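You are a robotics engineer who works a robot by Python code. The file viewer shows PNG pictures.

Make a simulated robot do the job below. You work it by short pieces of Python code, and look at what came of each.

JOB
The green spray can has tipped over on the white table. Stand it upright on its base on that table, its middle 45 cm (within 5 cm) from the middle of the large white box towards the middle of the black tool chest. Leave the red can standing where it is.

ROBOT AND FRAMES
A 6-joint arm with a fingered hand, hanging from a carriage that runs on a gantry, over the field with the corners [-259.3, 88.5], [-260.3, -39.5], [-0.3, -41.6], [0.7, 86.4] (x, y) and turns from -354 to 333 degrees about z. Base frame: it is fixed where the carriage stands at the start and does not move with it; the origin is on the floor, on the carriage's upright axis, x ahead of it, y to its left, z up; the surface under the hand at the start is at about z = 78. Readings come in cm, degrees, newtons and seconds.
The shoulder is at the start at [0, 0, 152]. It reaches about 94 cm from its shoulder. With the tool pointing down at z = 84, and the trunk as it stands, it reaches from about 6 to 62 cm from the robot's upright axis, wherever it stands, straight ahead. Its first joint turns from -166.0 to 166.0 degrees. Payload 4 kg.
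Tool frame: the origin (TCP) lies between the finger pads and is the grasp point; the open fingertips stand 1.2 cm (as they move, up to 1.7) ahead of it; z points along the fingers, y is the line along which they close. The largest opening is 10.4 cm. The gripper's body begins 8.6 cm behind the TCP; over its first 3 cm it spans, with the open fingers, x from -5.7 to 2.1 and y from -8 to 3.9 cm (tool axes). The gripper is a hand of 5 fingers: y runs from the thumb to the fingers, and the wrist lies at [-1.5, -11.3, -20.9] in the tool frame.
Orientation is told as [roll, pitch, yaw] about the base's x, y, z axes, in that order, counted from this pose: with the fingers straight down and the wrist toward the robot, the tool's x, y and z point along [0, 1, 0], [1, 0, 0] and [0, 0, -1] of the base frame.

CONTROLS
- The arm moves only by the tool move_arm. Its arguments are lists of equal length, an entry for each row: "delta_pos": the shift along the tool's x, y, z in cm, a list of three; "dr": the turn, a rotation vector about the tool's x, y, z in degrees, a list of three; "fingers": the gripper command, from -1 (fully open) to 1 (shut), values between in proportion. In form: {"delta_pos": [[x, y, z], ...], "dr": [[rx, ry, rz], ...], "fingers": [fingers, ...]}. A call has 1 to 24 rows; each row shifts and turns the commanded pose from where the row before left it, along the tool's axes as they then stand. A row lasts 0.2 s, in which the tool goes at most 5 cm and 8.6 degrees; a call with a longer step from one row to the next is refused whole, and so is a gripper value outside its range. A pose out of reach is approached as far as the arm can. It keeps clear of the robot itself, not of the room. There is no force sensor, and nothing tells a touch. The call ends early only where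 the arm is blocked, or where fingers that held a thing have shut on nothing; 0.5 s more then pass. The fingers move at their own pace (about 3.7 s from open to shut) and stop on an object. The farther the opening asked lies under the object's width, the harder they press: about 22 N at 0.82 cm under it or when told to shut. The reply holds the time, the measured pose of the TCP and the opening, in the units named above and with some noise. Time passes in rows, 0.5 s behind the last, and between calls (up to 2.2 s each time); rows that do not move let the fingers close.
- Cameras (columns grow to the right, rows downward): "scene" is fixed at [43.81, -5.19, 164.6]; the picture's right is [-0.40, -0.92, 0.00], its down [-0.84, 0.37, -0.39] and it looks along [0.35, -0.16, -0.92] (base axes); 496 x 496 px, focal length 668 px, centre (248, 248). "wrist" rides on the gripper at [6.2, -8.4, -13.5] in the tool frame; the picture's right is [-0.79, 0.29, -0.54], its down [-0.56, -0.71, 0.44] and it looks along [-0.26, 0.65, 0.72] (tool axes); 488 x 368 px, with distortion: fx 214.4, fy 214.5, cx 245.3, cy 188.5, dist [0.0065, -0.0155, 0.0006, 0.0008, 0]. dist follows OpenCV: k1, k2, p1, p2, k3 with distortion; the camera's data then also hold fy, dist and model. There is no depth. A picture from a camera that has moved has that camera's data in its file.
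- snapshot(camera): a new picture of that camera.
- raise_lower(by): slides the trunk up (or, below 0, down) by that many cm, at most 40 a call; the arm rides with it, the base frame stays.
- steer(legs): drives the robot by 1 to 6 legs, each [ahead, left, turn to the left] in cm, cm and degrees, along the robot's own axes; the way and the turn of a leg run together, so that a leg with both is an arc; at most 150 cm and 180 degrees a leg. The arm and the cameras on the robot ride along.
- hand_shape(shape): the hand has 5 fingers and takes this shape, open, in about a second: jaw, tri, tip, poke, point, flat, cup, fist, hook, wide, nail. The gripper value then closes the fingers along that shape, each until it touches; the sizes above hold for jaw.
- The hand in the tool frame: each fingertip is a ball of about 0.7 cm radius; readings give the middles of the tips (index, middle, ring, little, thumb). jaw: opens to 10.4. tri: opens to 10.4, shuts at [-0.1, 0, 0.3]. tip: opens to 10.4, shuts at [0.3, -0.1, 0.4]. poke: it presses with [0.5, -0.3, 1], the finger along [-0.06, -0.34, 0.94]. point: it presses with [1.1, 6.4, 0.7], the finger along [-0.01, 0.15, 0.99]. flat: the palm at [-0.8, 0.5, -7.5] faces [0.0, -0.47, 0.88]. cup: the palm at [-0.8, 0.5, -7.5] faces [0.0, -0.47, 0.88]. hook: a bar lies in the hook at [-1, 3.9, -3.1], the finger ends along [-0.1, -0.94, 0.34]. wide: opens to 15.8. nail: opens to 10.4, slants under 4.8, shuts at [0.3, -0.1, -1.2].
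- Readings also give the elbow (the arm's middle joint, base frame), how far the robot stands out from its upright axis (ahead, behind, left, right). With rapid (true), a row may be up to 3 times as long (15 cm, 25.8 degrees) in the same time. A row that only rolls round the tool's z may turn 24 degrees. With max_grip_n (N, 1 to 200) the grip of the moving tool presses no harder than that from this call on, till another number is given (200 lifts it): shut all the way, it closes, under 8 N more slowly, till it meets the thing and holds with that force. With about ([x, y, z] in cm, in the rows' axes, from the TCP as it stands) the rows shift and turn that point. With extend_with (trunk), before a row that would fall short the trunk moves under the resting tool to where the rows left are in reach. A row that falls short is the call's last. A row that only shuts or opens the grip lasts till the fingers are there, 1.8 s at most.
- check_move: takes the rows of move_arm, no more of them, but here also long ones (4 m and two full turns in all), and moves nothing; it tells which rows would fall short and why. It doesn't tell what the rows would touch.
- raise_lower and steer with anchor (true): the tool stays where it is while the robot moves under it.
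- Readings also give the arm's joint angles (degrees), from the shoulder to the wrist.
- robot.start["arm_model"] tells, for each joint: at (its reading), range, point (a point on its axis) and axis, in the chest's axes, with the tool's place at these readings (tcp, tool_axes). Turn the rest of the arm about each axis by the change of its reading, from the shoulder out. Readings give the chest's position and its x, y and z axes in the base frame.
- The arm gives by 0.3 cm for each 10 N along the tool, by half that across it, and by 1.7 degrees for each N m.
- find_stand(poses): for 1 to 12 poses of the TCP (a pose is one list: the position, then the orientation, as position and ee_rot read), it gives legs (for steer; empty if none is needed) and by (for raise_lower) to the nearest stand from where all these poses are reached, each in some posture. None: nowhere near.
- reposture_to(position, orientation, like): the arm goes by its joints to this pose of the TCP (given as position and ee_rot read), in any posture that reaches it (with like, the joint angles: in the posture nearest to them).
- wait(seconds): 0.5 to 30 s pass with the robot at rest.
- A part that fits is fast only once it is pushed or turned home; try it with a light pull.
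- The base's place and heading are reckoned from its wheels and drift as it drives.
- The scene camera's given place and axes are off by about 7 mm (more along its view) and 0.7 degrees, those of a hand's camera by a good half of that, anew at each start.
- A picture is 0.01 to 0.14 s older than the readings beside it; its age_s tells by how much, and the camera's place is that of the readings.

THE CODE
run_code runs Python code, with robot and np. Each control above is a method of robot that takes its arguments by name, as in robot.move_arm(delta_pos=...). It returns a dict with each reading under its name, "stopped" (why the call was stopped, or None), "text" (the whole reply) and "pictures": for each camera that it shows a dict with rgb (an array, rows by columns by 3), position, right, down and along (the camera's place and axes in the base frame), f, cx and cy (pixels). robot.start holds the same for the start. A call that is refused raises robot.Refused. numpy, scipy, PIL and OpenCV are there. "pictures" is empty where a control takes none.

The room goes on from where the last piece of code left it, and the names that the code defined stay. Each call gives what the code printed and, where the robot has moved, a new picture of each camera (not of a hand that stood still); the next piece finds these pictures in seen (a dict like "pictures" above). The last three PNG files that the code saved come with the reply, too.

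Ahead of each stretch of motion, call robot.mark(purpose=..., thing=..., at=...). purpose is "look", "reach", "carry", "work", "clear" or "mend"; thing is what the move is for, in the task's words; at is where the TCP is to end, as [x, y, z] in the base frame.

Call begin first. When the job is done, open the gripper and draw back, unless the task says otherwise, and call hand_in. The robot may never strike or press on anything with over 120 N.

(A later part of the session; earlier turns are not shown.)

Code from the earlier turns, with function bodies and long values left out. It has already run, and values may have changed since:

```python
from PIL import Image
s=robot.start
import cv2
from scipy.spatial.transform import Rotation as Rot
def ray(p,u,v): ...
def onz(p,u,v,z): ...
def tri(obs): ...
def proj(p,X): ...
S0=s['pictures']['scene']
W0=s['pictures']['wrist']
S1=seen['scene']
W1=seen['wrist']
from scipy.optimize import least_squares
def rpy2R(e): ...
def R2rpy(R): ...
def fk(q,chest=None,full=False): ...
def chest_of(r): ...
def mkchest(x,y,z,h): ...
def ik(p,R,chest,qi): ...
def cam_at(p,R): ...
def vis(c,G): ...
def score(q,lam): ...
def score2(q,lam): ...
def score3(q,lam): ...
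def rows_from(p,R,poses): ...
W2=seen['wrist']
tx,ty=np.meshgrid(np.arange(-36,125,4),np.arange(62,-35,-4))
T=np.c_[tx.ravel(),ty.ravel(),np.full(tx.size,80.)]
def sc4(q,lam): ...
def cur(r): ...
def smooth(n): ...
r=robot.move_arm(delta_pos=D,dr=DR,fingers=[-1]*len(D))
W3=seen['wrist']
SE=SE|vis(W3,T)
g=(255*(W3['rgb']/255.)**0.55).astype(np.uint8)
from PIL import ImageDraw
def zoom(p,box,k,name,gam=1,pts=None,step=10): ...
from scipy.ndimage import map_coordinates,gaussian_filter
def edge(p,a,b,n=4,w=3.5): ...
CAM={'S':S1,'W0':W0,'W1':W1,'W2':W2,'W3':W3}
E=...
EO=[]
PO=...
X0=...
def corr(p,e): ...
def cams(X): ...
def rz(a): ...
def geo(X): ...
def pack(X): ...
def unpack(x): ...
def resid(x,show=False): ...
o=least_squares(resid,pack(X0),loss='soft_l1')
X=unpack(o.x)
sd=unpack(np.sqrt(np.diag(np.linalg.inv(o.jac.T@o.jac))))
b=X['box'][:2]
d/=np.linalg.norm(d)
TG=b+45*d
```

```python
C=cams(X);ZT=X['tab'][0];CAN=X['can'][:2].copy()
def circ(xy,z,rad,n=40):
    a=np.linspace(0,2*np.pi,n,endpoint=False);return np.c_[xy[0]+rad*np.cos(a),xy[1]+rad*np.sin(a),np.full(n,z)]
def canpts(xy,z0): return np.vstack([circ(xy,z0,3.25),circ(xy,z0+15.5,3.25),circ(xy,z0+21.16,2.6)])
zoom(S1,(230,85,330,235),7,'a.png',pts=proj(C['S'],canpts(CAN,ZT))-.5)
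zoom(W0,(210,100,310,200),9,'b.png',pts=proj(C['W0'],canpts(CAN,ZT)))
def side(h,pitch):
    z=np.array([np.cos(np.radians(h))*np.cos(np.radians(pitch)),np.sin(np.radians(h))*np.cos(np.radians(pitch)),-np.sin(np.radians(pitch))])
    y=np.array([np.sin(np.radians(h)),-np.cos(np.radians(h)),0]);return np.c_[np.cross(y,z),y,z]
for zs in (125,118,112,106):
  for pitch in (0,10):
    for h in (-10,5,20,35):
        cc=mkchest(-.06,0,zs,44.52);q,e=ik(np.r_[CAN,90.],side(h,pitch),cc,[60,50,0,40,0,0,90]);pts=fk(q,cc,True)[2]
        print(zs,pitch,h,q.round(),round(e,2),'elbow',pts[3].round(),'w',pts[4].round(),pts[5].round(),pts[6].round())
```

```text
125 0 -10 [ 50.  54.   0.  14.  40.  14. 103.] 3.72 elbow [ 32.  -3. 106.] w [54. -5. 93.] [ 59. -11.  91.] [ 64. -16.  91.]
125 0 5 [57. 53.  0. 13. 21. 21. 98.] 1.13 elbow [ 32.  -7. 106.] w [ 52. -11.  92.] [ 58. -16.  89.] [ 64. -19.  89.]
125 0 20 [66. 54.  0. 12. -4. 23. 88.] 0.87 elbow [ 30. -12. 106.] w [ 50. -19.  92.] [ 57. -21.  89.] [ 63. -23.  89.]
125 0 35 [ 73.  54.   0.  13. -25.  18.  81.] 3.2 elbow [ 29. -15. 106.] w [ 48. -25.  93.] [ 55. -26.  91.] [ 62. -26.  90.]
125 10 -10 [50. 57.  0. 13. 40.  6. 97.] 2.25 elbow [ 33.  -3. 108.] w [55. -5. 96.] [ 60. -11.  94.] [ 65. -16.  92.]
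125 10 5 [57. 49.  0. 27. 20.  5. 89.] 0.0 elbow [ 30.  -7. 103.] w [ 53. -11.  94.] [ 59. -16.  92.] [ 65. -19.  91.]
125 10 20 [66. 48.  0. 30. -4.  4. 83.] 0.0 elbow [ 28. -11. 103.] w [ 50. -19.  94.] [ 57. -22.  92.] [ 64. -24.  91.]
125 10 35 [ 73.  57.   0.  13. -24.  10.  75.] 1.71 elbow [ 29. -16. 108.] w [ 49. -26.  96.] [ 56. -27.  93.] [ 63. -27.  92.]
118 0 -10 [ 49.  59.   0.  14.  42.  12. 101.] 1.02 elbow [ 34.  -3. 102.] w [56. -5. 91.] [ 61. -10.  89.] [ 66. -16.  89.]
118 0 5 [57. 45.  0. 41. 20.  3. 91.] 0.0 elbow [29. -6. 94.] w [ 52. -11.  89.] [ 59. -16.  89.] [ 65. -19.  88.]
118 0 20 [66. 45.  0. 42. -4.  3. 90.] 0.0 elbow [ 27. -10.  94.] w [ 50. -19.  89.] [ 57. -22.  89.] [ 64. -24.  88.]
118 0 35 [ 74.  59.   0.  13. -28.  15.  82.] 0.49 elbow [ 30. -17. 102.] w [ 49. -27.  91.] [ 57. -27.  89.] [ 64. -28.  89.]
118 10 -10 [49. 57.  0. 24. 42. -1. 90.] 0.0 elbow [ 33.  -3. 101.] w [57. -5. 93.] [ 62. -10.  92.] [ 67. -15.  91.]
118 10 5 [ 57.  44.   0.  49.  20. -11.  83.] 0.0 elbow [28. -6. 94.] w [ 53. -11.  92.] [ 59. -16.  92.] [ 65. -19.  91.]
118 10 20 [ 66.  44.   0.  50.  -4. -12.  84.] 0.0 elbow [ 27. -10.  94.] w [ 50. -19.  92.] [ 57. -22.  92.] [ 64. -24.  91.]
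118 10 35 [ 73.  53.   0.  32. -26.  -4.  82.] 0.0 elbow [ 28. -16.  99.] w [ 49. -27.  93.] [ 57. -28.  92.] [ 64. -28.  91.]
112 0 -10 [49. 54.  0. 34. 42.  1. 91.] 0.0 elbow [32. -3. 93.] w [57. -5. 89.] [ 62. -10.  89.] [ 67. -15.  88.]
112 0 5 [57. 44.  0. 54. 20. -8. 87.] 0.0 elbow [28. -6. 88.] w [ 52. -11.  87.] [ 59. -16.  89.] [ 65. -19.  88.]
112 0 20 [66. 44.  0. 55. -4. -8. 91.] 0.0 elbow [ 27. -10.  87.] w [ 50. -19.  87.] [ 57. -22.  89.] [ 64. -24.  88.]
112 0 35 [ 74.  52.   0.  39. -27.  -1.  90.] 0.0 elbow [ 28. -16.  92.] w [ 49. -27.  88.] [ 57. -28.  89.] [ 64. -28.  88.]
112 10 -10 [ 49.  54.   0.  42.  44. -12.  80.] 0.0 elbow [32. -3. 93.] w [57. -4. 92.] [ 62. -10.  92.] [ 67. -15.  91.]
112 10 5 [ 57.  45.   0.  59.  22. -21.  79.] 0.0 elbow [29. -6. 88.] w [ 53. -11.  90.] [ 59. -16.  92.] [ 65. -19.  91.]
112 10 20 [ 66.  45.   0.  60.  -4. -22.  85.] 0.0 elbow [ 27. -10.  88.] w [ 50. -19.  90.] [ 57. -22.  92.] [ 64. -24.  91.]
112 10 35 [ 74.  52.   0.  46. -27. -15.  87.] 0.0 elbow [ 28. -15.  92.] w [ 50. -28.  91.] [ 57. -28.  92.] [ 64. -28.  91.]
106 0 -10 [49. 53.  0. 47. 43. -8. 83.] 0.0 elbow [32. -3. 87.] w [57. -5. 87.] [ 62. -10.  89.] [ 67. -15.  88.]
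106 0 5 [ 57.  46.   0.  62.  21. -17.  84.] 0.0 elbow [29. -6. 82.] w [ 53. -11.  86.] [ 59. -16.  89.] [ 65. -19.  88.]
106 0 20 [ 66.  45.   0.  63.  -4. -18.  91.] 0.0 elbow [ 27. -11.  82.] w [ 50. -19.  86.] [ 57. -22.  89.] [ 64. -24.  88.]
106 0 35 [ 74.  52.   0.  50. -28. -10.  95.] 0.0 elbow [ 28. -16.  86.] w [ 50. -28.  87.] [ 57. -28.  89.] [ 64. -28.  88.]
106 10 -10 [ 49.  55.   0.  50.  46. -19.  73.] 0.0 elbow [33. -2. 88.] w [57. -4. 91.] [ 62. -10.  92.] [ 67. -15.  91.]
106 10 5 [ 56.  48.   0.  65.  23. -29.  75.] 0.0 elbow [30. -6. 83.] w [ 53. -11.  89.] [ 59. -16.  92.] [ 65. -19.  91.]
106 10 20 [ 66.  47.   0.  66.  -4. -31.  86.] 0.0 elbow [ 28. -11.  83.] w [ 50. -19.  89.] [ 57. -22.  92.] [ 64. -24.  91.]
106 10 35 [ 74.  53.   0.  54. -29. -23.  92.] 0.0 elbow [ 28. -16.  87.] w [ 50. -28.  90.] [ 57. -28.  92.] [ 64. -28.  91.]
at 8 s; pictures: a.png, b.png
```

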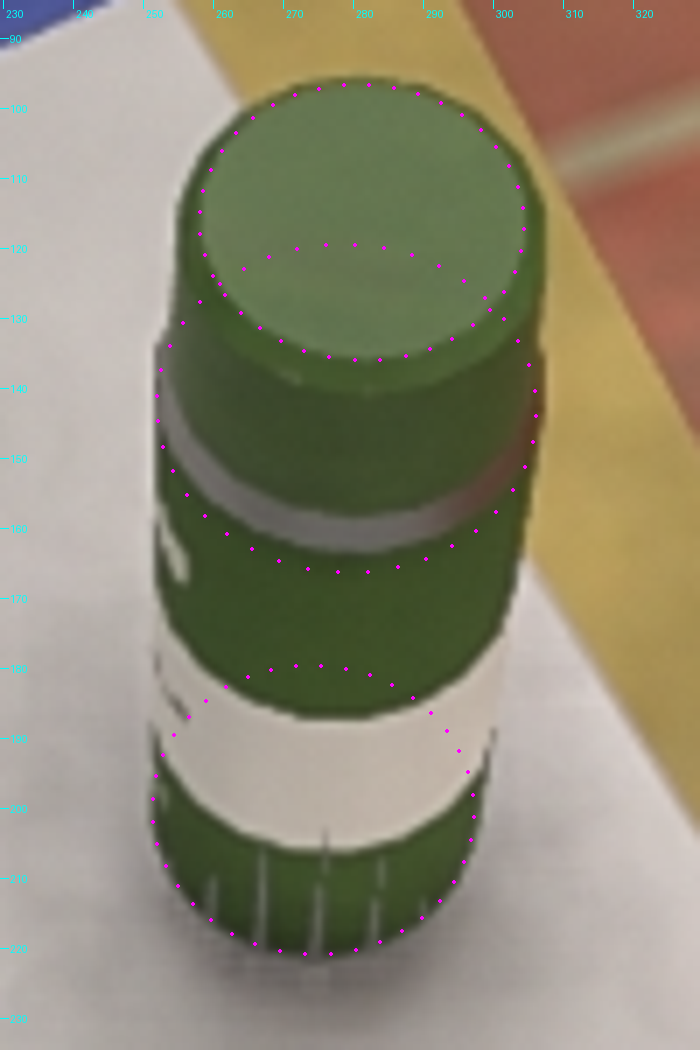

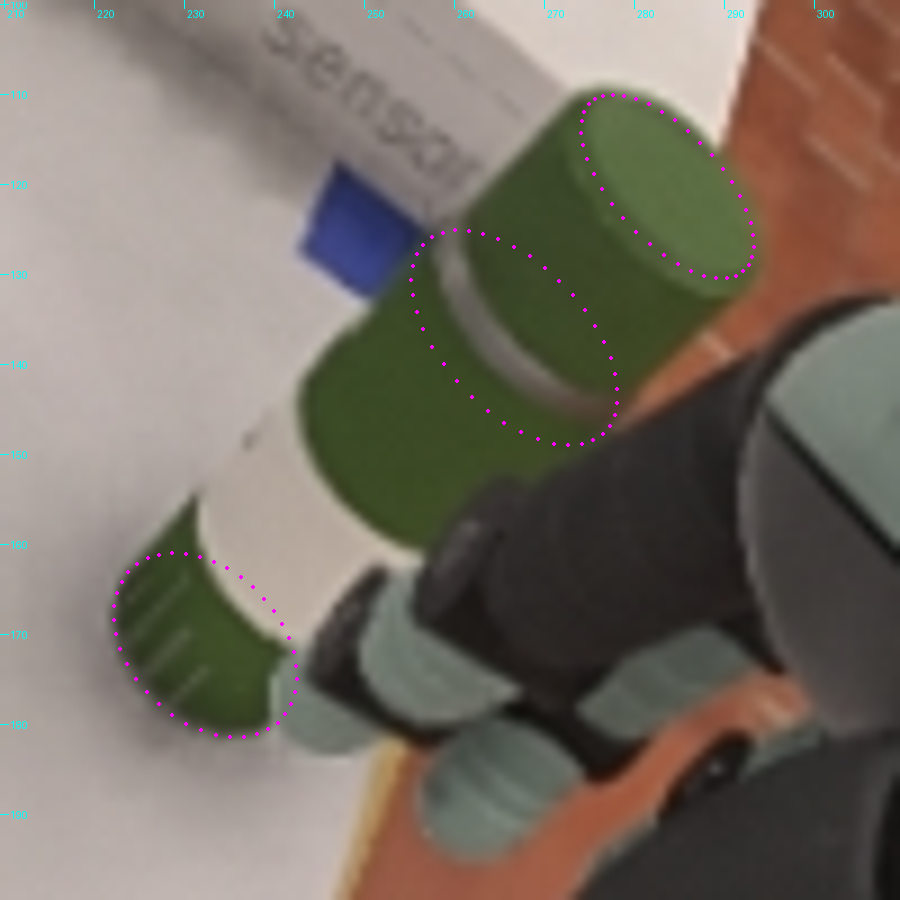

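```python
for zs in (124,122,120):
  for pitch,h in ((0,12),(5,12),(8,10)):
    cc=mkchest(-.06,0,zs,44.52);R=side(h,pitch);print(zs,pitch,h,R2rpy(R))
    zh=np.r_[R[:2,2],0]
    for n,p in (('pre',np.r_[CAN,98.]-9*zh),('g',np.r_[CAN,91.]),('lift',np.r_[CAN,95.]),('pl',np.r_[TG,91.]),('ret',np.r_[TG,99.]-7*zh)):
        q,e=ik(p,R,cc,[60,50,0,40,0,0,90]);pts=fk(q,cc,True)[2]
        print('   ',n,q.round(),round(e,2),'z',pts[3:,2].round(1))
```

```text
124 0 12 [ 90.  -0. -78.]
    pre [ 66.  28.   0.  76.   3. -14.  89.] 0.0 z [92.5 94.7 96.5 96.5]
    g [61. 50.  0. 23.  9. 17. 93.] 0.0 z [102.6  91.8  89.5  89.5]
    lift [61. 44.  0. 41.  9.  4. 91.] 0.0 z [99.8 94.1 93.5 93.5]
    pl [36. 32.  0. 57. 33.  1. 91.] 0.0 z [94.  89.7 89.5 89.5]
    ret [ 37.  21.   0.  90.  35. -17.  78.] 0.0 z [90.1 95.2 97.5 97.5]
124 5 12 [ 85.   0. -78.]
    pre [ 66.  28.   0.  78.   4. -21.  86.] 0.0 z [92.7 96.1 98.3 97.8]
    g [61. 46.  0. 34.  9.  6. 89.] 0.0 z [100.7  92.7  91.3  90.8]
    lift [61. 43.  0. 46.  9. -4. 87.] 0.0 z [99.3 95.4 95.3 94.8]
    pl [36. 31.  0. 61. 34. -6. 86.] 0.0 z [93.8 91.1 91.3 90.8]
    ret [ 36.  21.   0.  92.  37. -23.  73.] 0.0 z [90.4 96.8 99.3 98.8]
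124 8 10 [ 82.   0. -80.]
    pre [ 64.  29.   0.  80.   8. -25.  83.] 0.0 z [92.8 97.  99.4 98.6]
    g [60. 45.  0. 37. 12.  1. 87.] 0.0 z [100.3  93.4  92.4  91.6]
    lift [60. 43.  0. 48. 12. -8. 85.] 0.0 z [99.3 96.2 96.4 95.6]
    pl [35. 32.  0. 61. 37. -9. 83.] 0.0 z [94.3 92.  92.4 91.6]
    ret [ 34.  23.   0.  92.  42. -26.  68.] 0.0 z [ 90.9  98.  100.4  99.6]
122 0 12 [ 90.  -0. -78.]
    pre [ 66.  28.   0.  78.   3. -17.  89.] 0.0 z [90.7 94.2 96.5 96.5]
    g [61. 46.  0. 34.  9. 10. 91.] 0.0 z [98.6 90.8 89.5 89.5]
    lift [61. 44.  0. 46.  9.  0. 90.] 0.0 z [97.3 93.5 93.5 93.5]
    pl [36. 31.  0. 61. 33. -2. 89.] 0.0 z [91.9 89.2 89.5 89.5]
    ret [ 36.  21.   0.  92.  35. -20.  76.] 0.0 z [88.4 94.9 97.5 97.5]
122 5 12 [ 85.   0. -78.]
    pre [ 66.  29.   0.  81.   4. -24.  86.] 0.0 z [90.9 95.7 98.3 97.8]
    g [61. 44.  0. 41.  9.  1. 88.] 0.0 z [97.8 92.  91.3 90.8]
    lift [61. 43.  0. 51.  9. -8. 86.] 0.0 z [97.1 94.8 95.3 94.8]
    pl [36. 31.  0. 65. 34. -9. 84.] 0.0 z [91.8 90.6 91.3 90.8]
    ret [ 36.  23.   0.  94.  38. -26.  71.] 0.0 z [88.7 96.5 99.3 98.8]
122 8 10 [ 82.   0. -80.]
    pre [ 64.  29.   0.  82.   8. -28.  82.] 0.0 z [91.1 96.6 99.4 98.6]
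    g [60. 44.  0. 43. 12. -4. 86.] 0.0 z [97.6 92.8 92.4 91.6]
    lift [ 60.  43.   0.  52.  12. -12.  84.] 0.0 z [97.2 95.7 96.4 95.6]
    pl [ 35.  32.   0.  65.  38. -12.  81.] 0.0 z [92.2 91.6 92.4 91.6]
    ret [ 34.  24.   0.  94.  43. -28.  66.] 0.0 z [ 89.3  97.7 100.4  99.6]
120 0 12 [ 90.  -0. -78.]
    pre [ 66.  29.   0.  81.   3. -20.  89.] 0.0 z [89.  93.8 96.5 96.5]
    g [61. 44.  0. 41.  9.  4. 91.] 0.0 z [95.8 90.1 89.5 89.5]
    lift [61. 43.  0. 51.  9. -4. 89.] 0.0 z [95.1 93.  93.5 93.5]
    pl [36. 31.  0. 65. 34. -5. 86.] 0.0 z [89.8 88.8 89.5 89.5]
    ret [ 36.  23.   0.  95.  36. -23.  74.] 0.0 z [86.7 94.6 97.5 97.5]
120 5 12 [ 85.   0. -78.]
    pre [ 66.  30.   0.  83.   4. -27.  86.] 0.0 z [89.3 95.3 98.3 97.8]
    g [61. 43.  0. 46.  9. -4. 87.] 0.0 z [95.3 91.4 91.3 90.8]
    lift [ 61.  43.   0.  54.   9. -11.  86.] 0.0 z [95.  94.4 95.3 94.8]
    pl [ 36.  31.   0.  68.  34. -12.  82.] 0.0 z [89.8 90.2 91.3 90.8]
    ret [ 36.  24.   0.  96.  39. -29.  68.] 0.0 z [87.1 96.3 99.3 98.8]
120 8 10 [ 82.   0. -80.]
    pre [ 64.  30.   0.  84.   9. -31.  82.] 0.0 z [89.4 96.2 99.4 98.6]
    g [60. 43.  0. 48. 12. -8. 85.] 0.0 z [95.3 92.2 92.4 91.6]
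    lift [ 60.  43.   0.  56.  12. -15.  83.] 0.0 z [95.2 95.3 96.4 95.6]
    pl [ 35.  33.   0.  68.  38. -15.  78.] 0.0 z [90.3 91.3 92.4 91.6]
    ret [ 34.  26.   0.  96.  45. -31.  63.] 0.0 z [ 87.8  97.5 100.4  99.6]
at 8 s; pictures: none, as the robot has not moved
```

```python
RGr=side(12,3);zh=np.r_[RGr[:2,2],0]
pre=np.r_[CAN,96.]-8*zh;hi=pre+[0,0,29]
ch=chest_of(r);qc=np.array(r['joint angles'])
ql,e=ik(hi,RGr,ch,[66,28,0,78,4,-20,87]);print(ql,e)
print([fk(qc+(ql-qc)*t,ch)[0].round() for t in np.linspace(0,1,7)])
robot.mark(purpose="reach",thing="the green spray can",at=np.r_[CAN,91.].round(1).tolist())
r=robot.reposture_to(position=hi.tolist(),orientation=R2rpy(RGr).tolist(),like=ql.tolist())
print(r['text'])
```

```text
[ 65.61  29.27   0.    73.58   4.08 -15.23  87.28] 4.50713216462611e-14
[array([ 66.,  20., 125.]), array([ 74.,  12., 121.]), array([ 79.,   3., 119.]), array([ 81.,  -6., 119.]), array([ 81., -14., 120.]), array([ 78., -21., 122.]), array([ 73., -27., 125.])]
Traceback (most recent call last):
  File "code24", line 8, in <module>
    r=robot.reposture_to(position=hi.tolist(),orientation=R2rpy(RGr).tolist(),like=ql.tolist())
Refused: it found no way there; nothing moved
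at 8 s; pictures: scene, wrist
```

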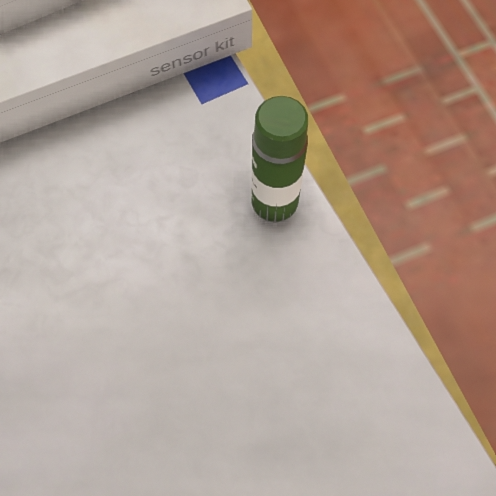

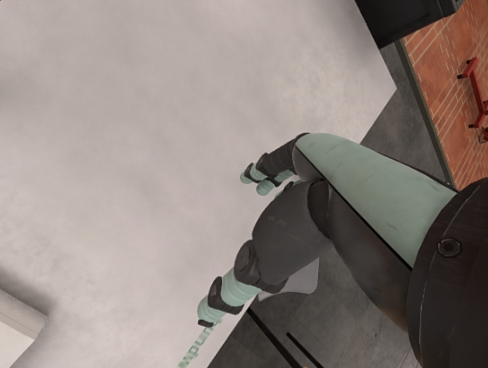

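```python
poses=[fk(qc+(ql-qc)*t,ch) for t in smooth(20)]
D,DR=rows_from(*cur(r),poses)
print(np.linalg.norm(D,axis=1).max(),np.linalg.norm(DR,axis=1).max())
ck=robot.check_move(delta_pos=D,dr=DR,fingers=[-1]*len(D));print(ck)
```

```text
3.550788163781432 7.365394901512124
{'stopped': None, 'text': 'every row is in reach\nfingertips at the last pose, as now bent (base frame): [[74.6, -32.3, 126.0], [74.6, -32.4, 123.9], [74.1, -32.6, 121.8], [72.1, -32.6, 119.5], [72.0, -20.9, 124.9]]', 'every row is in reach': '', 'fingertips at the last pose, as now bent (base frame)': [[74.6, -32.3, 126.0], [74.6, -32.4, 123.9], [74.1, -32.6, 121.8], [72.1, -32.6, 119.5], [72.0, -20.9, 124.9]], 'pictures': {}}
at 8 s; pictures: scene, wrist
```

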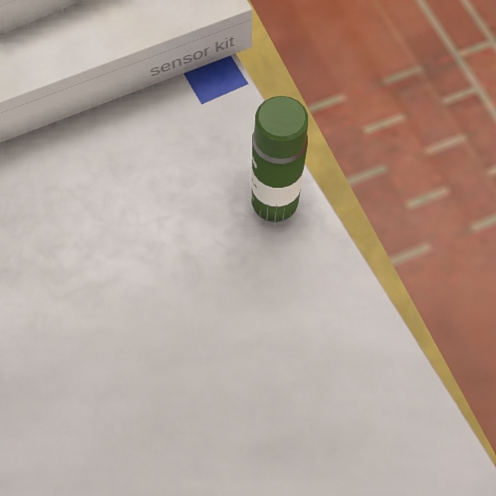

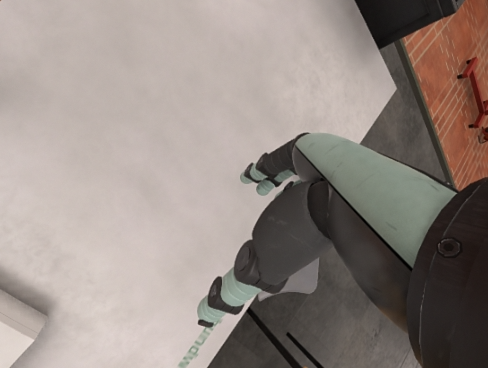

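```python
robot.mark(purpose="reach",thing="the green spray can",at=np.r_[CAN,91.].round(1).tolist())
r=robot.move_arm(delta_pos=D,dr=DR,fingers=[-1]*len(D));print(r['text'])
```

```text
time: 12.1
position: [73.07, -26.57, 124.9]
ee_rot: [87.0, 0.1, -78.1]
finger_gap: 10.36
shape: jaw
fingertips: [[1.1, 5.81, 0.29], [-0.93, 5.94, 0.4], [-3.04, 5.88, -0.01], [-5.49, 5.54, -1.82], [-0.02, -5.91, 0.23]]
joint angles: [65.5, 29.0, 0.0, 73.8, 4.2, -15.2, 87.4]
elbow: [20.22, -7.82, 121.33]
joints allow a turn about the tool's z of: [60.0, -60.0]
trunk travel left (down, up): [-47.0, 12.8]
robot x, y, heading: [-0.01, 0.06, 44.3]
stands out: [37.8, 9.4, 9.6, 76.3]
chest position: [-0.06, -0.0, 151.99]
chest axes: [[0.7129, 0.7012, 0.0001], [-0.7012, 0.7129, 0.0], [0.0, -0.0001, 1.0]]
at 12 s; pictures: scene, wrist
```

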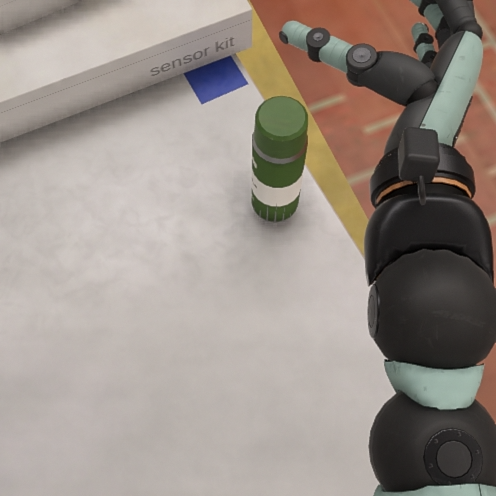

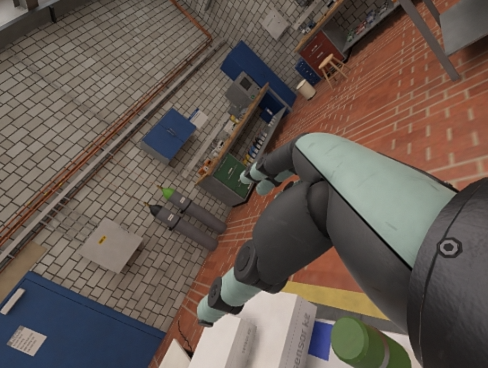

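```python
S4=seen['scene'];W4=seen['wrist'];r4=r
p,R=cur(r);tips=p+np.array(r['fingertips'])@R.T
P,L=geo(X);c4=corr(W4,X['W'])
zoom(S4,(260,0,460,120),6,'a.png',pts=proj(C['S'],tips)-.5)
zoom(W4,(180,270,420,368),6,'b.png',pts=proj(c4,np.vstack([canpts(CAN,ZT),P['bFRT'],P['bFRB'],P['bBRT'],P['blue1'],P['blue2'],tips])))
p,R=cur(s);tips0=p+np.array(s['fingertips'])@R.T
zoom(S0,(340,290,480,480),6,'c.png',pts=proj(C['S'],tips0)-.5)
```

```text
at 12 s; pictures: a.png, b.png, c.png
```

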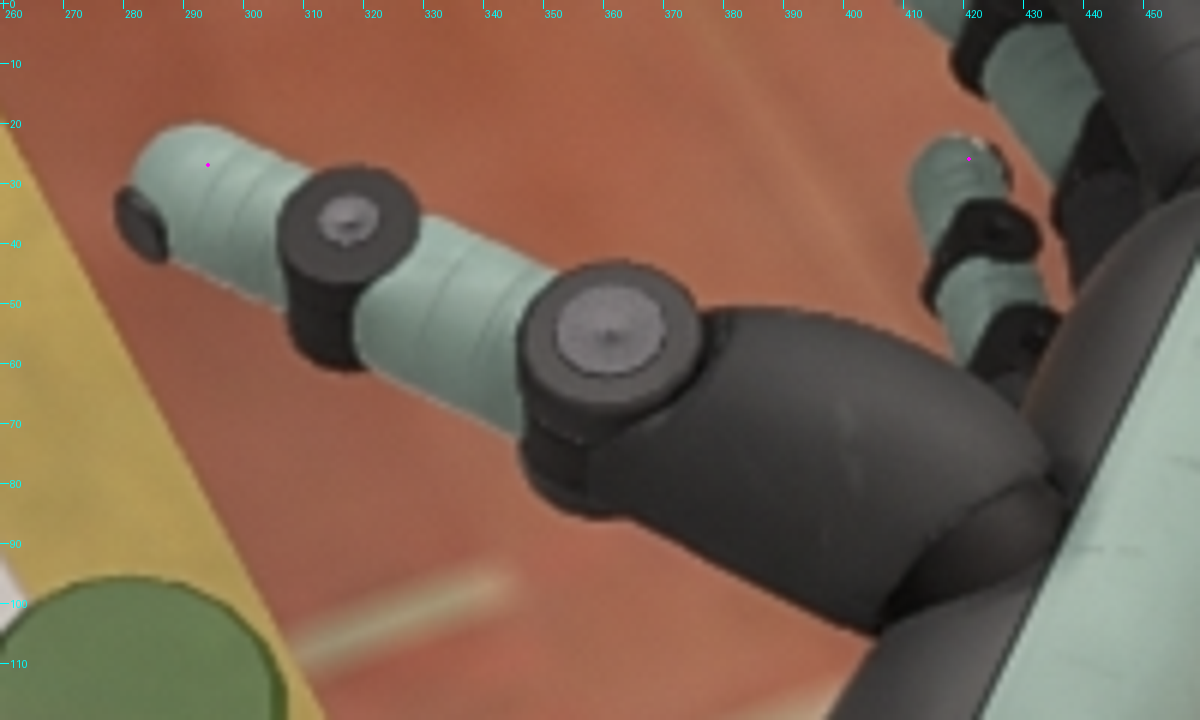

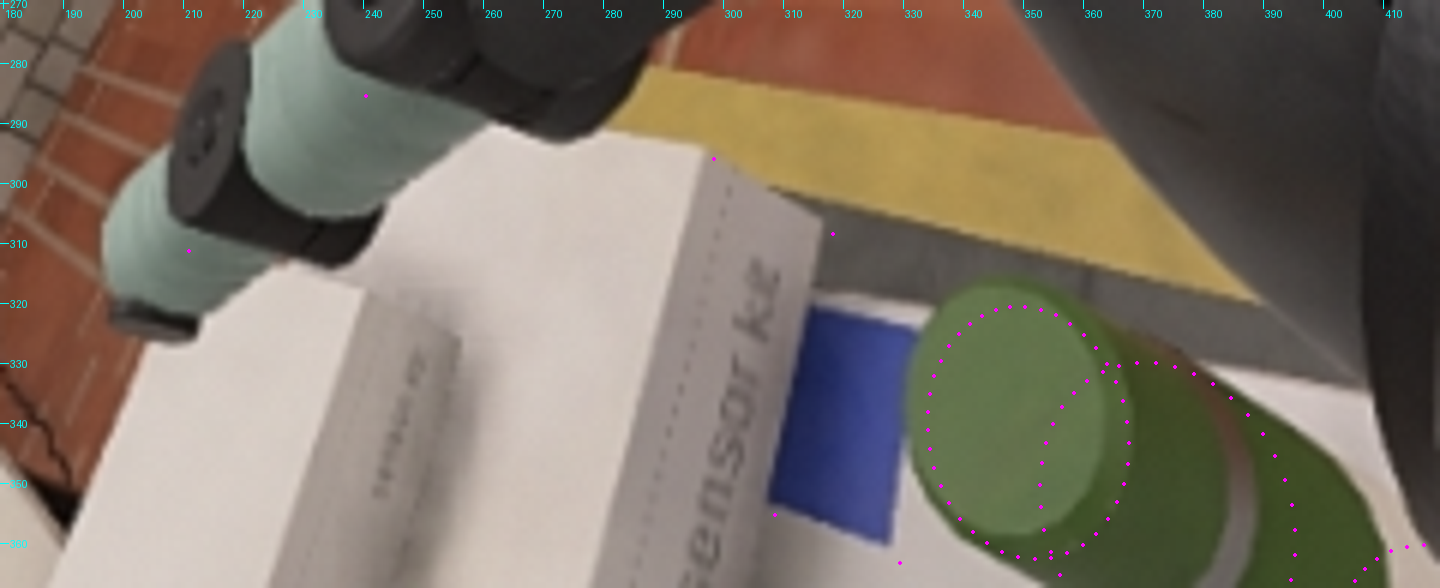

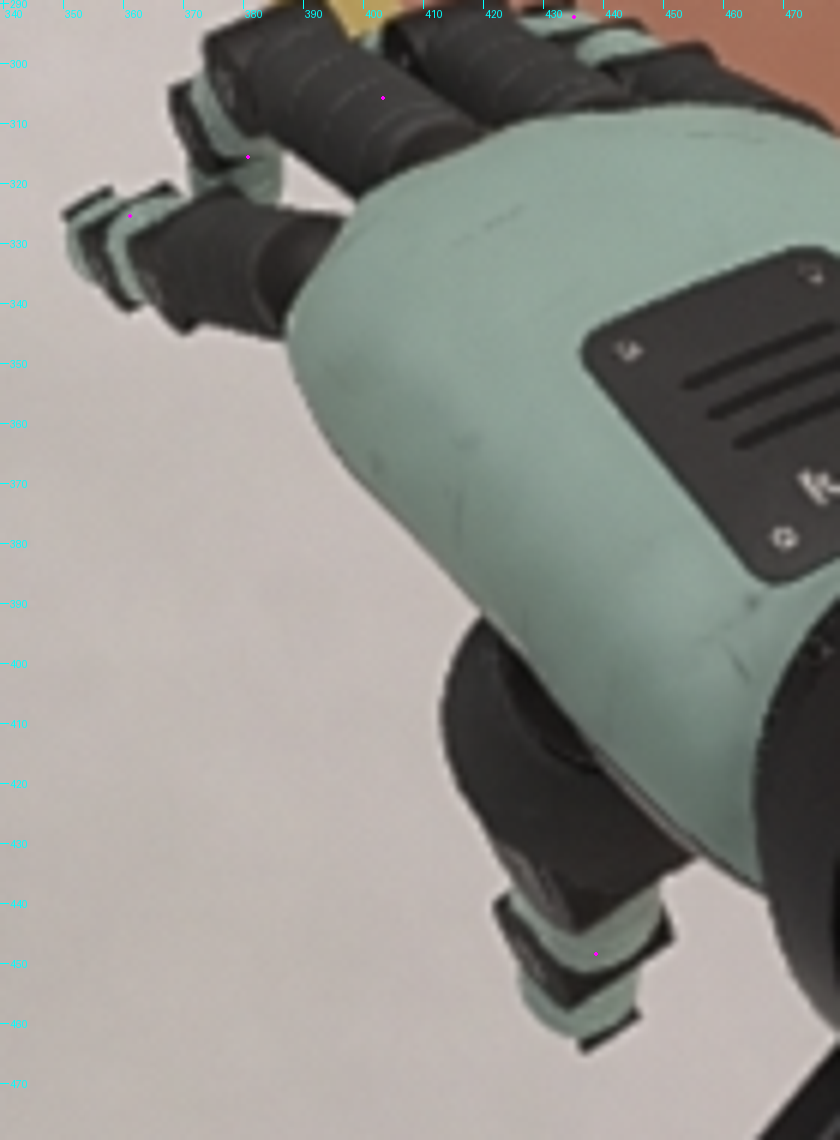

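```python
CAM['W4']=W4;X0['W4']=np.zeros(6)
FIX={'t4':tips[4],'l4':tips[3],'t0':tips0[4],'i0':tips0[0],'m0':tips0[1]}
geo0=geo
def geo(X):
    P,L=geo0(X);P.update(FIX);return P,L
PO+=[('W4','cantop',(347.2,337.7)),('W4','bFRT',(296.7,294)),('W4','bFRB',(316.5,306)),('W4','blue1',(327.8,360.5)),('W4','blue2',(307.2,353)),
('S','t4',(292.7,31.5)),('S','l4',(419,30)),('S','t0',(436,453.5)),('S','i0',(358.5,330)),('S','m0',(378.7,319.5)),
('W0','t0',(208.8,310.5)),('W0','i0',(246.7,176)),('W0','m0',(262.7,188))]
def fit():
    global X,C,ZT,CAN,TG
    o=least_squares(resid,pack(X0),loss='soft_l1');X=unpack(o.x);resid(o.x,True)
    sd=unpack(np.sqrt(np.diag(np.linalg.inv(o.jac.T@o.jac))))
    for k in X:print(k,X[k],sd[k])
    b=X['box'][:2];d=X['chest'][:2]-b;d/=np.linalg.norm(d);TG=b+45*d;print('target',TG)
    C=cams(X);ZT=X['tab'][0];CAN=X['can'][:2].copy()
fit()
```

```text
S blue1 [-0.07  0.18]
W0 blue1 [0.63 0.45]
W1 blue1 [ 0.06 -0.17]
S blue2 [-0.15  0.13]
W0 blue2 [0.15 0.03]
W1 blue2 [0.09 0.03]
S bFRT [ 0.11 -0.29]
S bFRB [ 0.02 -0.17]
W0 bBRT [-0.06  0.12]
W0 bFLB [-0.34 -0.03]
W3 bFLB [-0.11  0.26]
W3 bFLT [0.23 0.02]
S cantop [-0.08  0.62]
W0 cantop [0.1  0.12]
W2 tRB [-0.26  0.03]
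W3 tLB [ 0.09 -0.27]
W2 cFRT [-0.5  -1.71]
W3 cFLT [-0.27 -0.31]
W2 cBRT [-1.33 -0.37]
W4 cantop [-0.52 -0.24]
W4 bFRT [0.34 0.14]
W4 bFRB [0.32 0.58]
W4 blue1 [-0.18  0.05]
W4 blue2 [-0.   -0.12]
S t4 [-0.53 -0.2 ]
S l4 [0.21 0.32]
S t0 [ 0.26 -0.28]
S i0 [ 0.29 -0.36]
S m0 [-0.09  0.32]
W0 t0 [-0.01 -0.1 ]
W0 i0 [0.38 0.4 ]
W0 m0 [ 0.03 -0.38]
W0 tR [212.1  327.03] 1.34
W2 cFR [360.97  51.4 ] -1.26
W2 cFR [408.54  19.73] -1.48
W2 cFT [475.54 170.58] -1.14
W2 cBT [471.49  85.69] 1.68
W2 cBT [482.59 125.66] 1.5
S [-0.07  0.69  1.92 -0.38 -0.09 -0.43] [0.14 0.17 0.09 0.16 0.13 0.1 ]
W [ 0.42 -0.14 -0.64 -0.02 -0.14 -0.06] [0.17 0.11 0.11 0.11 0.12 0.12]
W0 [ 0.16  0.    0.02 -0.04  0.07 -0.01] [0.16 0.09 0.09 0.12 0.13 0.11]
W1 [-0.01  0.02  0.02 -0.01 -0.02 -0.03] [0.1  0.1  0.1  0.12 0.12 0.12]
W2 [ 0.   -0.04 -0.04  0.15 -0.03 -0.01] [0.1  0.11 0.1  0.12 0.11 0.13]
W3 [-0.02  0.   -0.05 -0.01 -0.02  0.  ] [0.1  0.1  0.11 0.12 0.11 0.11]
tab [ 77.72   4.27 -38.02  61.55 -40.9 ] [0.29 0.13 0.2  0.4  0.61]
box [122.13  -4.61   1.89  31.94  55.91   8.32] [0.42 0.14 0.18 0.47 0.27 0.07]
blue [100.22 -21.88 106.66 -21.4 ] [0.3  0.14 0.33 0.14]
can [ 80.98 -25.28  21.38] [0.22 0.11 0.27]
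chest [-77.17   1.26  -1.97  52.26  76.52 104.04] [6.12 0.7  2.21 5.42 3.62 1.07]
W4 [-0.04  0.    0.03 -0.05 -0.01  0.04] [0.11 0.09 0.1  0.14 0.13 0.15]
target [77.14 -3.28]
at 12 s; pictures: none, as the robot has not moved
```

```python
p4,R4=cur(r4)
def ontool(c,u,v,p,R,x=0):
    o,d=ray(c,u,v);o=R.T@(o-p);d=R.T@d;return o+d*(x-o[0])/d[0]
for n,uv in (('tip',(293,32)),('j1',(317.5,44)),('j2',(360.5,64.5)),('mid',(395,75)),('base',(425,90)),('in1',(326,30)),('in2',(372,47)),('in3',(400,53)),('in4',(420,62))):
    t=ontool(C['S'],*uv,p4,R4);print(n,t,np.hypot(t[1],t[2]))
for a,b in (((317.5,44),(224,295)),((360.5,64.5),(261,267))):
    x,e=tri([(C['S'],*a),(C['W4'],*b)]);print(R4.T@(x-p4),e)
robot.mark(purpose="reach",thing="the green spray can",at=np.r_[CAN,91.].round(1).tolist())
r=robot.raise_lower(by=-29);print(r['text'])
```

```text
tip [ 0.   -5.92  0.19] 5.920874798688139
j1 [ 0.  -5.2 -1.7] 5.467383034785841
j2 [ 0.   -3.94 -4.86] 6.260519183560022
mid [ 0.   -2.64 -6.94] 7.425514760887231
base [ 0.   -1.85 -9.08] 9.266447119345887
in1 [ 0.   -3.95 -1.05] 4.082397092512298
in2 [ 0.   -2.34 -4.15] 4.758645818019228
in3 [ 0.   -1.13 -5.69] 5.805935495916261
in4 [ 0.   -0.55 -7.1 ] 7.118597281634091
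[ 0.21 -5.25 -1.81] [0.06, 0.06]
[ 0.21 -4.04 -4.98] [0.03, 0.03]
time: 16.1
position: [73.09, -26.75, 95.99]
ee_rot: [87.0, 0.2, -78.1]
finger_gap: 10.36
shape: jaw
fingertips: [[1.1, 5.81, 0.29], [-0.93, 5.94, 0.4], [-3.04, 5.88, -0.01], [-5.49, 5.54, -1.82], [-0.02, -5.91, 0.23]]
joint angles: [65.6, 29.0, 0.0, 73.8, 4.2, -15.2, 87.5]
elbow: [20.24, -7.92, 91.95]
trunk travel left (down, up): [-18.0, 41.8]
robot x, y, heading: [-0.01, 0.06, 44.3]
stands out: [37.7, 9.4, 9.6, 76.3]
chest position: [0.08, 0.01, 123.05]
chest axes: [[0.713, 0.7012, 0.0], [-0.7012, 0.713, 0.0], [0.0, 0.0, 1.0]]
at 16 s; pictures: scene, wrist
```

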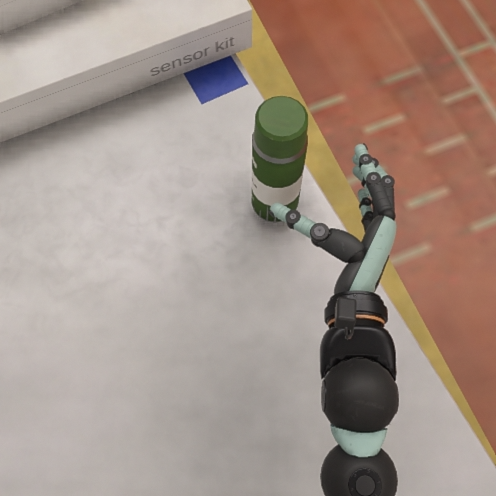

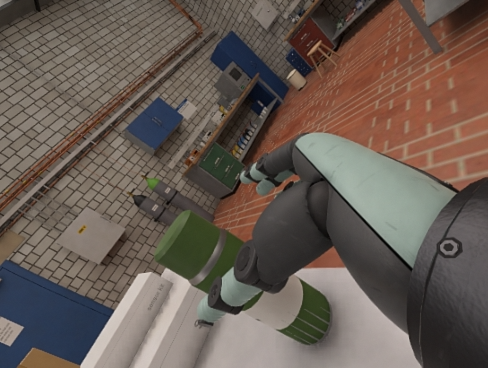

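```python
S5=seen['scene'];W5=seen['wrist'];r5=r
zoom(W5,(140,190,350,368),5,'a.png',pts=proj(corr(W5,X['W']),canpts(CAN,ZT)))
g=np.r_[CAN,91.]-RGr@[0,-0.1,-0.6]
p,R=cur(r)
poses=[(p+(g-p)*t,RGr) for t in smooth(7)]
D,DR=rows_from(p,R,poses)
print(robot.check_move(delta_pos=D,dr=DR,fingers=[-1]*len(D))['text'])
robot.mark(purpose="reach",thing="the green spray can",at=g.round(1).tolist())
r=robot.move_arm(delta_pos=D,dr=DR,fingers=[-1]*len(D));print(g,r['text'])
```

```text
every row is in reach
fingertips at the last pose, as now bent (base frame): [[83.1, -30.8, 92.1], [83.1, -30.9, 90.0], [82.6, -31.0, 87.9], [80.7, -31.0, 85.6], [80.5, -19.4, 90.9]]
[ 81.58 -25.26  90.97] time: 18.0
position: [81.32, -25.27, 90.92]
ee_rot: [87.2, -0.4, -78.1]
finger_gap: 10.36
shape: jaw
fingertips: [[1.1, 5.81, 0.29], [-0.93, 5.94, 0.4], [-3.04, 5.88, -0.01], [-5.49, 5.54, -1.82], [-0.02, -5.91, 0.23]]
joint angles: [60.9, 48.5, 0.0, 29.0, 8.9, 10.5, 89.9]
elbow: [29.37, -8.63, 101.01]
joints allow a turn about the tool's z of: [80.0, 0.0]
trunk travel left (down, up): [-18.0, 41.8]
robot x, y, heading: [-0.01, 0.06, 44.3]
stands out: [44.7, 9.7, 10.0, 81.1]
chest position: [0.05, 0.01, 123.04]
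chest axes: [[0.713, 0.7012, -0.0002], [-0.7012, 0.713, 0.0002], [0.0003, 0.0, 1.0]]
at 18 s; pictures: scene, wrist, a.png
```

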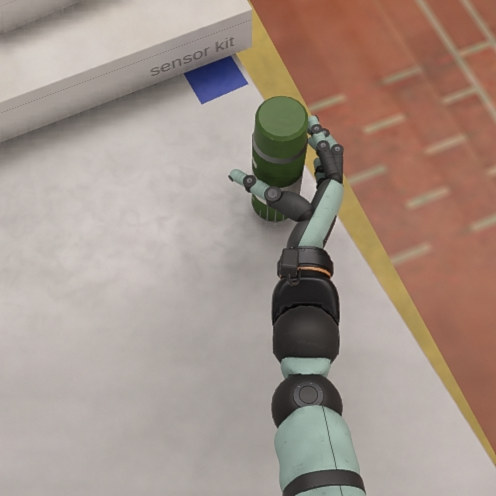

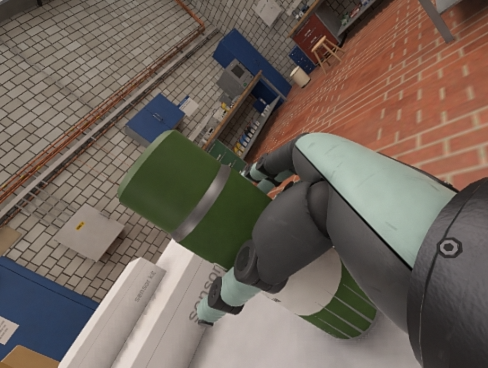

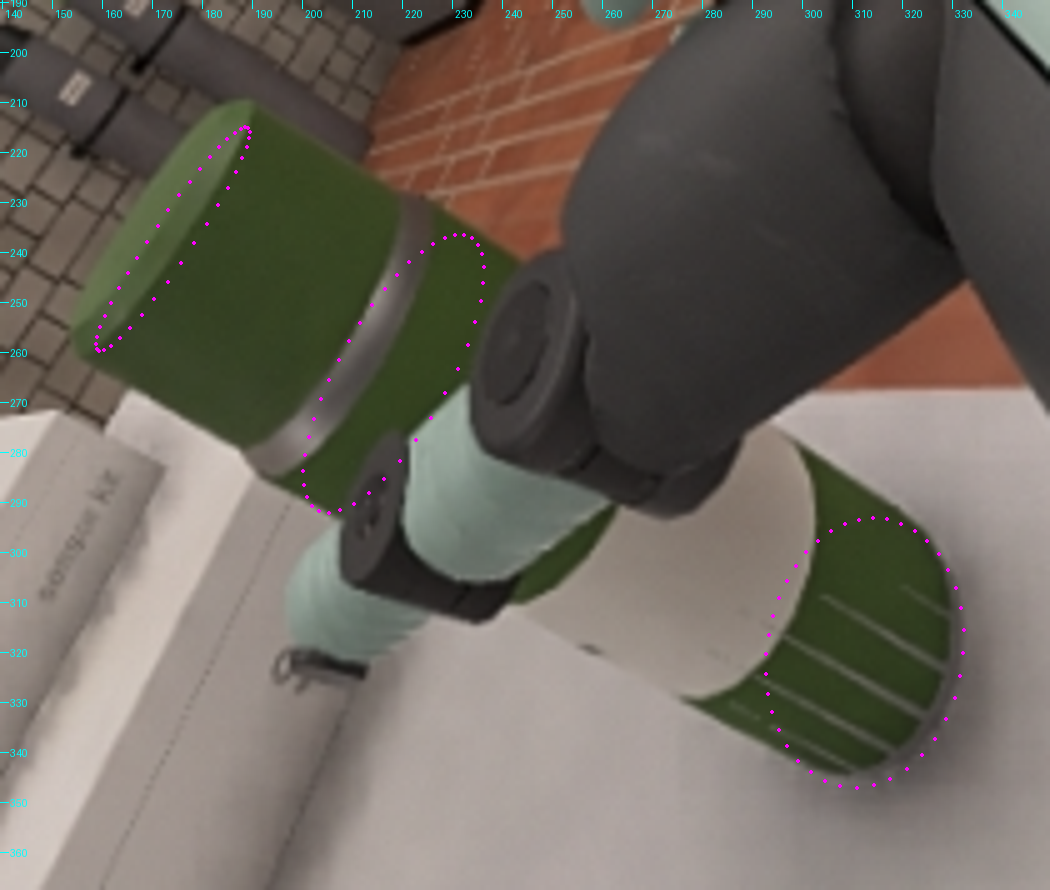

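```python
S6=seen['scene'];W6=seen['wrist'];r6=r
robot.mark(purpose="reach",thing="the green spray can",at=g.round(1).tolist())
r=robot.move_arm(delta_pos=[[0,0,0]],dr=[[0,0,0]],fingers=[1],max_grip_n=18);print(r['text'])
zoom(r['pictures']['scene'],(215,85,355,235),7,'a.png',pts=proj(C['S'],canpts(CAN,ZT))-.5)
```

```text
time: 20.5
position: [81.5, -25.13, 91.02]
ee_rot: [87.3, -0.5, -78.1]
finger_gap: 6.42
shape: jaw
fingertips: [[0.96, 4.2, 0.7], [-1.08, 3.7, 0.33], [-2.95, 4.05, -0.03], [-5.12, 3.9, -1.22], [0.02, -3.38, 0.32]]
joint angles: [60.9, 48.5, 0.0, 29.0, 8.9, 10.4, 89.8]
elbow: [29.4, -8.94, 101.08]
joints allow a turn about the tool's z of: [80.0, 0.0]
trunk travel left (down, up): [-18.0, 41.8]
robot x, y, heading: [-0.01, 0.06, 44.3]
stands out: [43.6, 9.6, 10.0, 80.0]
chest position: [0.1, 0.02, 123.04]
chest axes: [[0.7129, 0.7012, 0.0001], [-0.7012, 0.7129, -0.0001], [-0.0002, 0.0, 1.0]]
Traceback (most recent call last):
  File "code31", line 5, in <module>
    zoom(r['pictures']['scene'],(215,85,355,235),7,'a.png',pts=proj(C['S'],canpts(CAN,ZT))-.5)
         ~~~~~~~~~~~~~^^^^^^^^^
KeyError: 'scene'
at 20 s; pictures: scene, wrist
```

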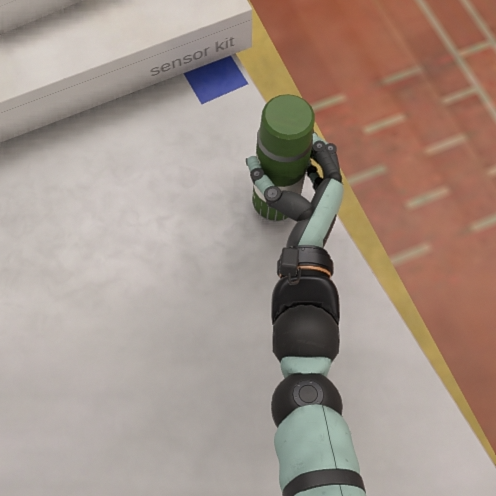

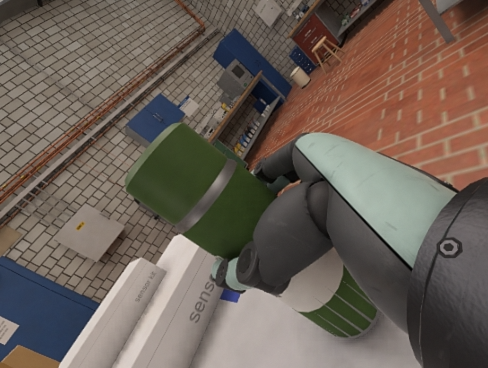

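```python
S7=seen['scene'];W7=seen['wrist'];r7=r
goal=np.r_[TG+(g[:2]-CAN),91.]
robot.mark(purpose="carry",thing="the green spray can",at=goal.round(1).tolist())
pc=g.copy();Rc=RGr.copy()
poses=[(pc+np.array(d),Rc) for d in ([0,0,.5],[0,0,1.4],[0,.1,2.3],[-.1,.4,3.])]
D,DR=rows_from(pc,Rc,poses);pc,Rc=poses[-1]
r=robot.move_arm(delta_pos=D,dr=DR,fingers=[1]*len(D));print(r['text'])
```

```text
time: 22.5
position: [81.38, -25.0, 94.08]
ee_rot: [87.3, -0.4, -78.1]
finger_gap: 6.35
shape: jaw
fingertips: [[0.94, 4.3, 0.6], [-1.08, 3.7, 0.33], [-2.99, 3.9, -0.01], [-5.13, 3.8, -1.31], [0.02, -3.38, 0.32]]
joint angles: [60.6, 45.3, 0.0, 41.1, 9.1, 1.7, 88.6]
elbow: [28.17, -7.87, 99.16]
joints allow a turn about the tool's z of: [80.0, -20.0]
trunk travel left (down, up): [-18.0, 41.8]
robot x, y, heading: [-0.01, 0.06, 44.3]
stands out: [43.8, 9.7, 10.0, 79.8]
chest position: [0.05, 0.02, 123.04]
chest axes: [[0.713, 0.7012, -0.0002], [-0.7012, 0.713, 0.0003], [0.0004, -0.0001, 1.0]]
at 22 s; pictures: scene, wrist
```

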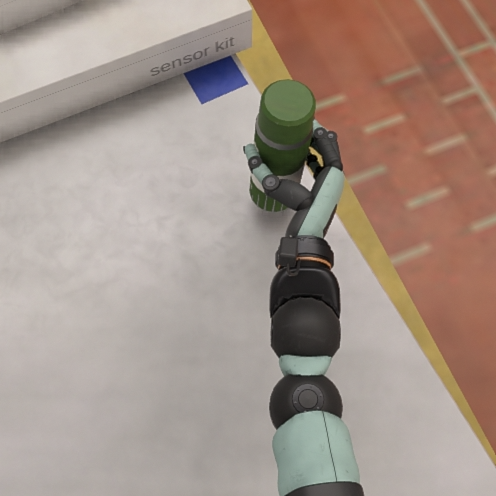

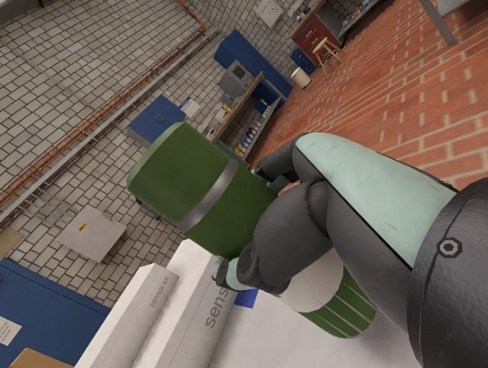

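```python
S8=seen['scene'];W8=seen['wrist'];r8=r
from scipy.optimize import minimize
def green(p):
    a=gaussian_filter(p['rgb'].astype(float),(.6,.6,0));return np.clip(((a[...,1]-a[...,0])/(a[...,1]+a[...,0]+10)+.01)/.08,0,1)*np.clip(((a[...,1]-a[...,2])/(a[...,1]+a[...,2]+10)-.06)/.08,0,1)
def sig(x):return 1/(1+np.exp(-np.clip(x,-40,40)))
def mkview(p,e,polys):
    m=np.zeros(p['rgb'].shape[:2],np.uint8)
    for P_ in polys:cv2.fillPoly(m,[np.array(P_)],1)
    v,u=np.nonzero(m);c=corr(p,e);off=0 if 'dist' in p else .5
    d=np.array([ray(c,a+off,b+off)[1] for a,b in zip(u,v)]);return c['position'],d,green(p)[v,u]
def render(o,d,b,a,sh):
    rb,rc,h0,h1,h2,h3,h4,h5=sh;k=.04
    o=o-b;oa=o@a;da=d@a;op=o-oa*a;dp=d-da[:,None]*a;n2=(dp**2).sum(1);t0=-(dp@op)/n2;dist=np.linalg.norm(op+t0[:,None]*dp,axis=1)
    def hh(r_):
        dt=np.sqrt(np.maximum(r_**2-dist**2,0)/n2);return oa+da*(t0-dt),oa+da*(t0+dt)
    hb,_=hh(rb);hc,hc2=hh(rc)
    body=sig((rb-dist)/k)*(sig((hb-h0)/k)*sig((h1-hb)/k)+sig((hb-h2)/k)*sig((h3-hb)/k))
    cap=sig((rc-dist)/k)*sig((hc-h4)/k)*sig((h5-np.minimum(hc,hc2))/k)
    return np.clip(body+cap,0,1)
def ax(x):a=np.array([np.radians(x[0]),np.radians(x[1]),1]);return a/np.linalg.norm(a)
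wp=[[(105,190),(175,105),(238,150),(232,215),(205,250),(170,250)],[(290,308),(335,272),(350,278),(385,320),(355,352),(310,340)]]
Vref=[mkview(S1,X['S'],[[(240,88),(320,88),(320,230),(240,230)]]),mkview(W6,X['W'],wp)]
Vcur=[mkview(S8,X['S'],[[(250,72),(325,72),(325,118),(311,120),(308,150),(262,152),(250,138)],[(243,186),(258,186),(280,205),(280,218),(243,218)]]),mkview(W8,X['W'],wp)]
def rs(V,b,a,sh):return np.concatenate([render(o,d,b,a,sh)-gm for o,d,gm in V])
o=least_squares(lambda x:rs(Vref,np.r_[x[:2],ZT],np.array([0,0,1.]),x[2:]),np.r_[CAN,3.3,3.05,.3,4.5,10,16.5,17.3,21.2],diff_step=1e-4);SH=o.x[2:];B0=np.r_[o.x[:2],ZT];print(o.x,o.cost)
def fitpose(V,b):
    o=least_squares(lambda x:rs(V,b+x[:3],ax(x[3:]),SH),np.zeros(5));return b+o.x[:3],o.x[3:],o.cost
print('ref',fitpose(Vref,B0))
bc,tc,cst=fitpose(Vcur,B0+[0,.4,3]);print('cur',bc,tc,cst)
def canpts2(b,a):
    Rr=Rot.align_vectors([a],[[0,0,1]])[0].as_matrix()
    return b+np.vstack([circ([0,0],SH[2],SH[0]),circ([0,0],SH[5],SH[0]),circ([0,0],SH[7],SH[1])])@Rr.T
zoom(S8,(215,70,355,235),6,'a.png',pts=proj(C['S'],canpts2(bc,ax(tc)))-.5)
zoom(W8,(110,100,400,360),4,'b.png',pts=proj(corr(W8,X['W']),canpts2(bc,ax(tc))))
```

```text
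[ 80.62 -25.21   3.14   2.89   1.03   5.52  11.15  17.04  17.83  21.55] 455.40193410061664
ref (array([ 80.63, -25.22,  77.73]), array([-0.06,  0.04]), np.float64(454.5934568254943))
cur [ 80.82 -25.1   80.87] [-1.34 -1.73] 397.4519536894247
at 22 s; pictures: a.png, b.png
```

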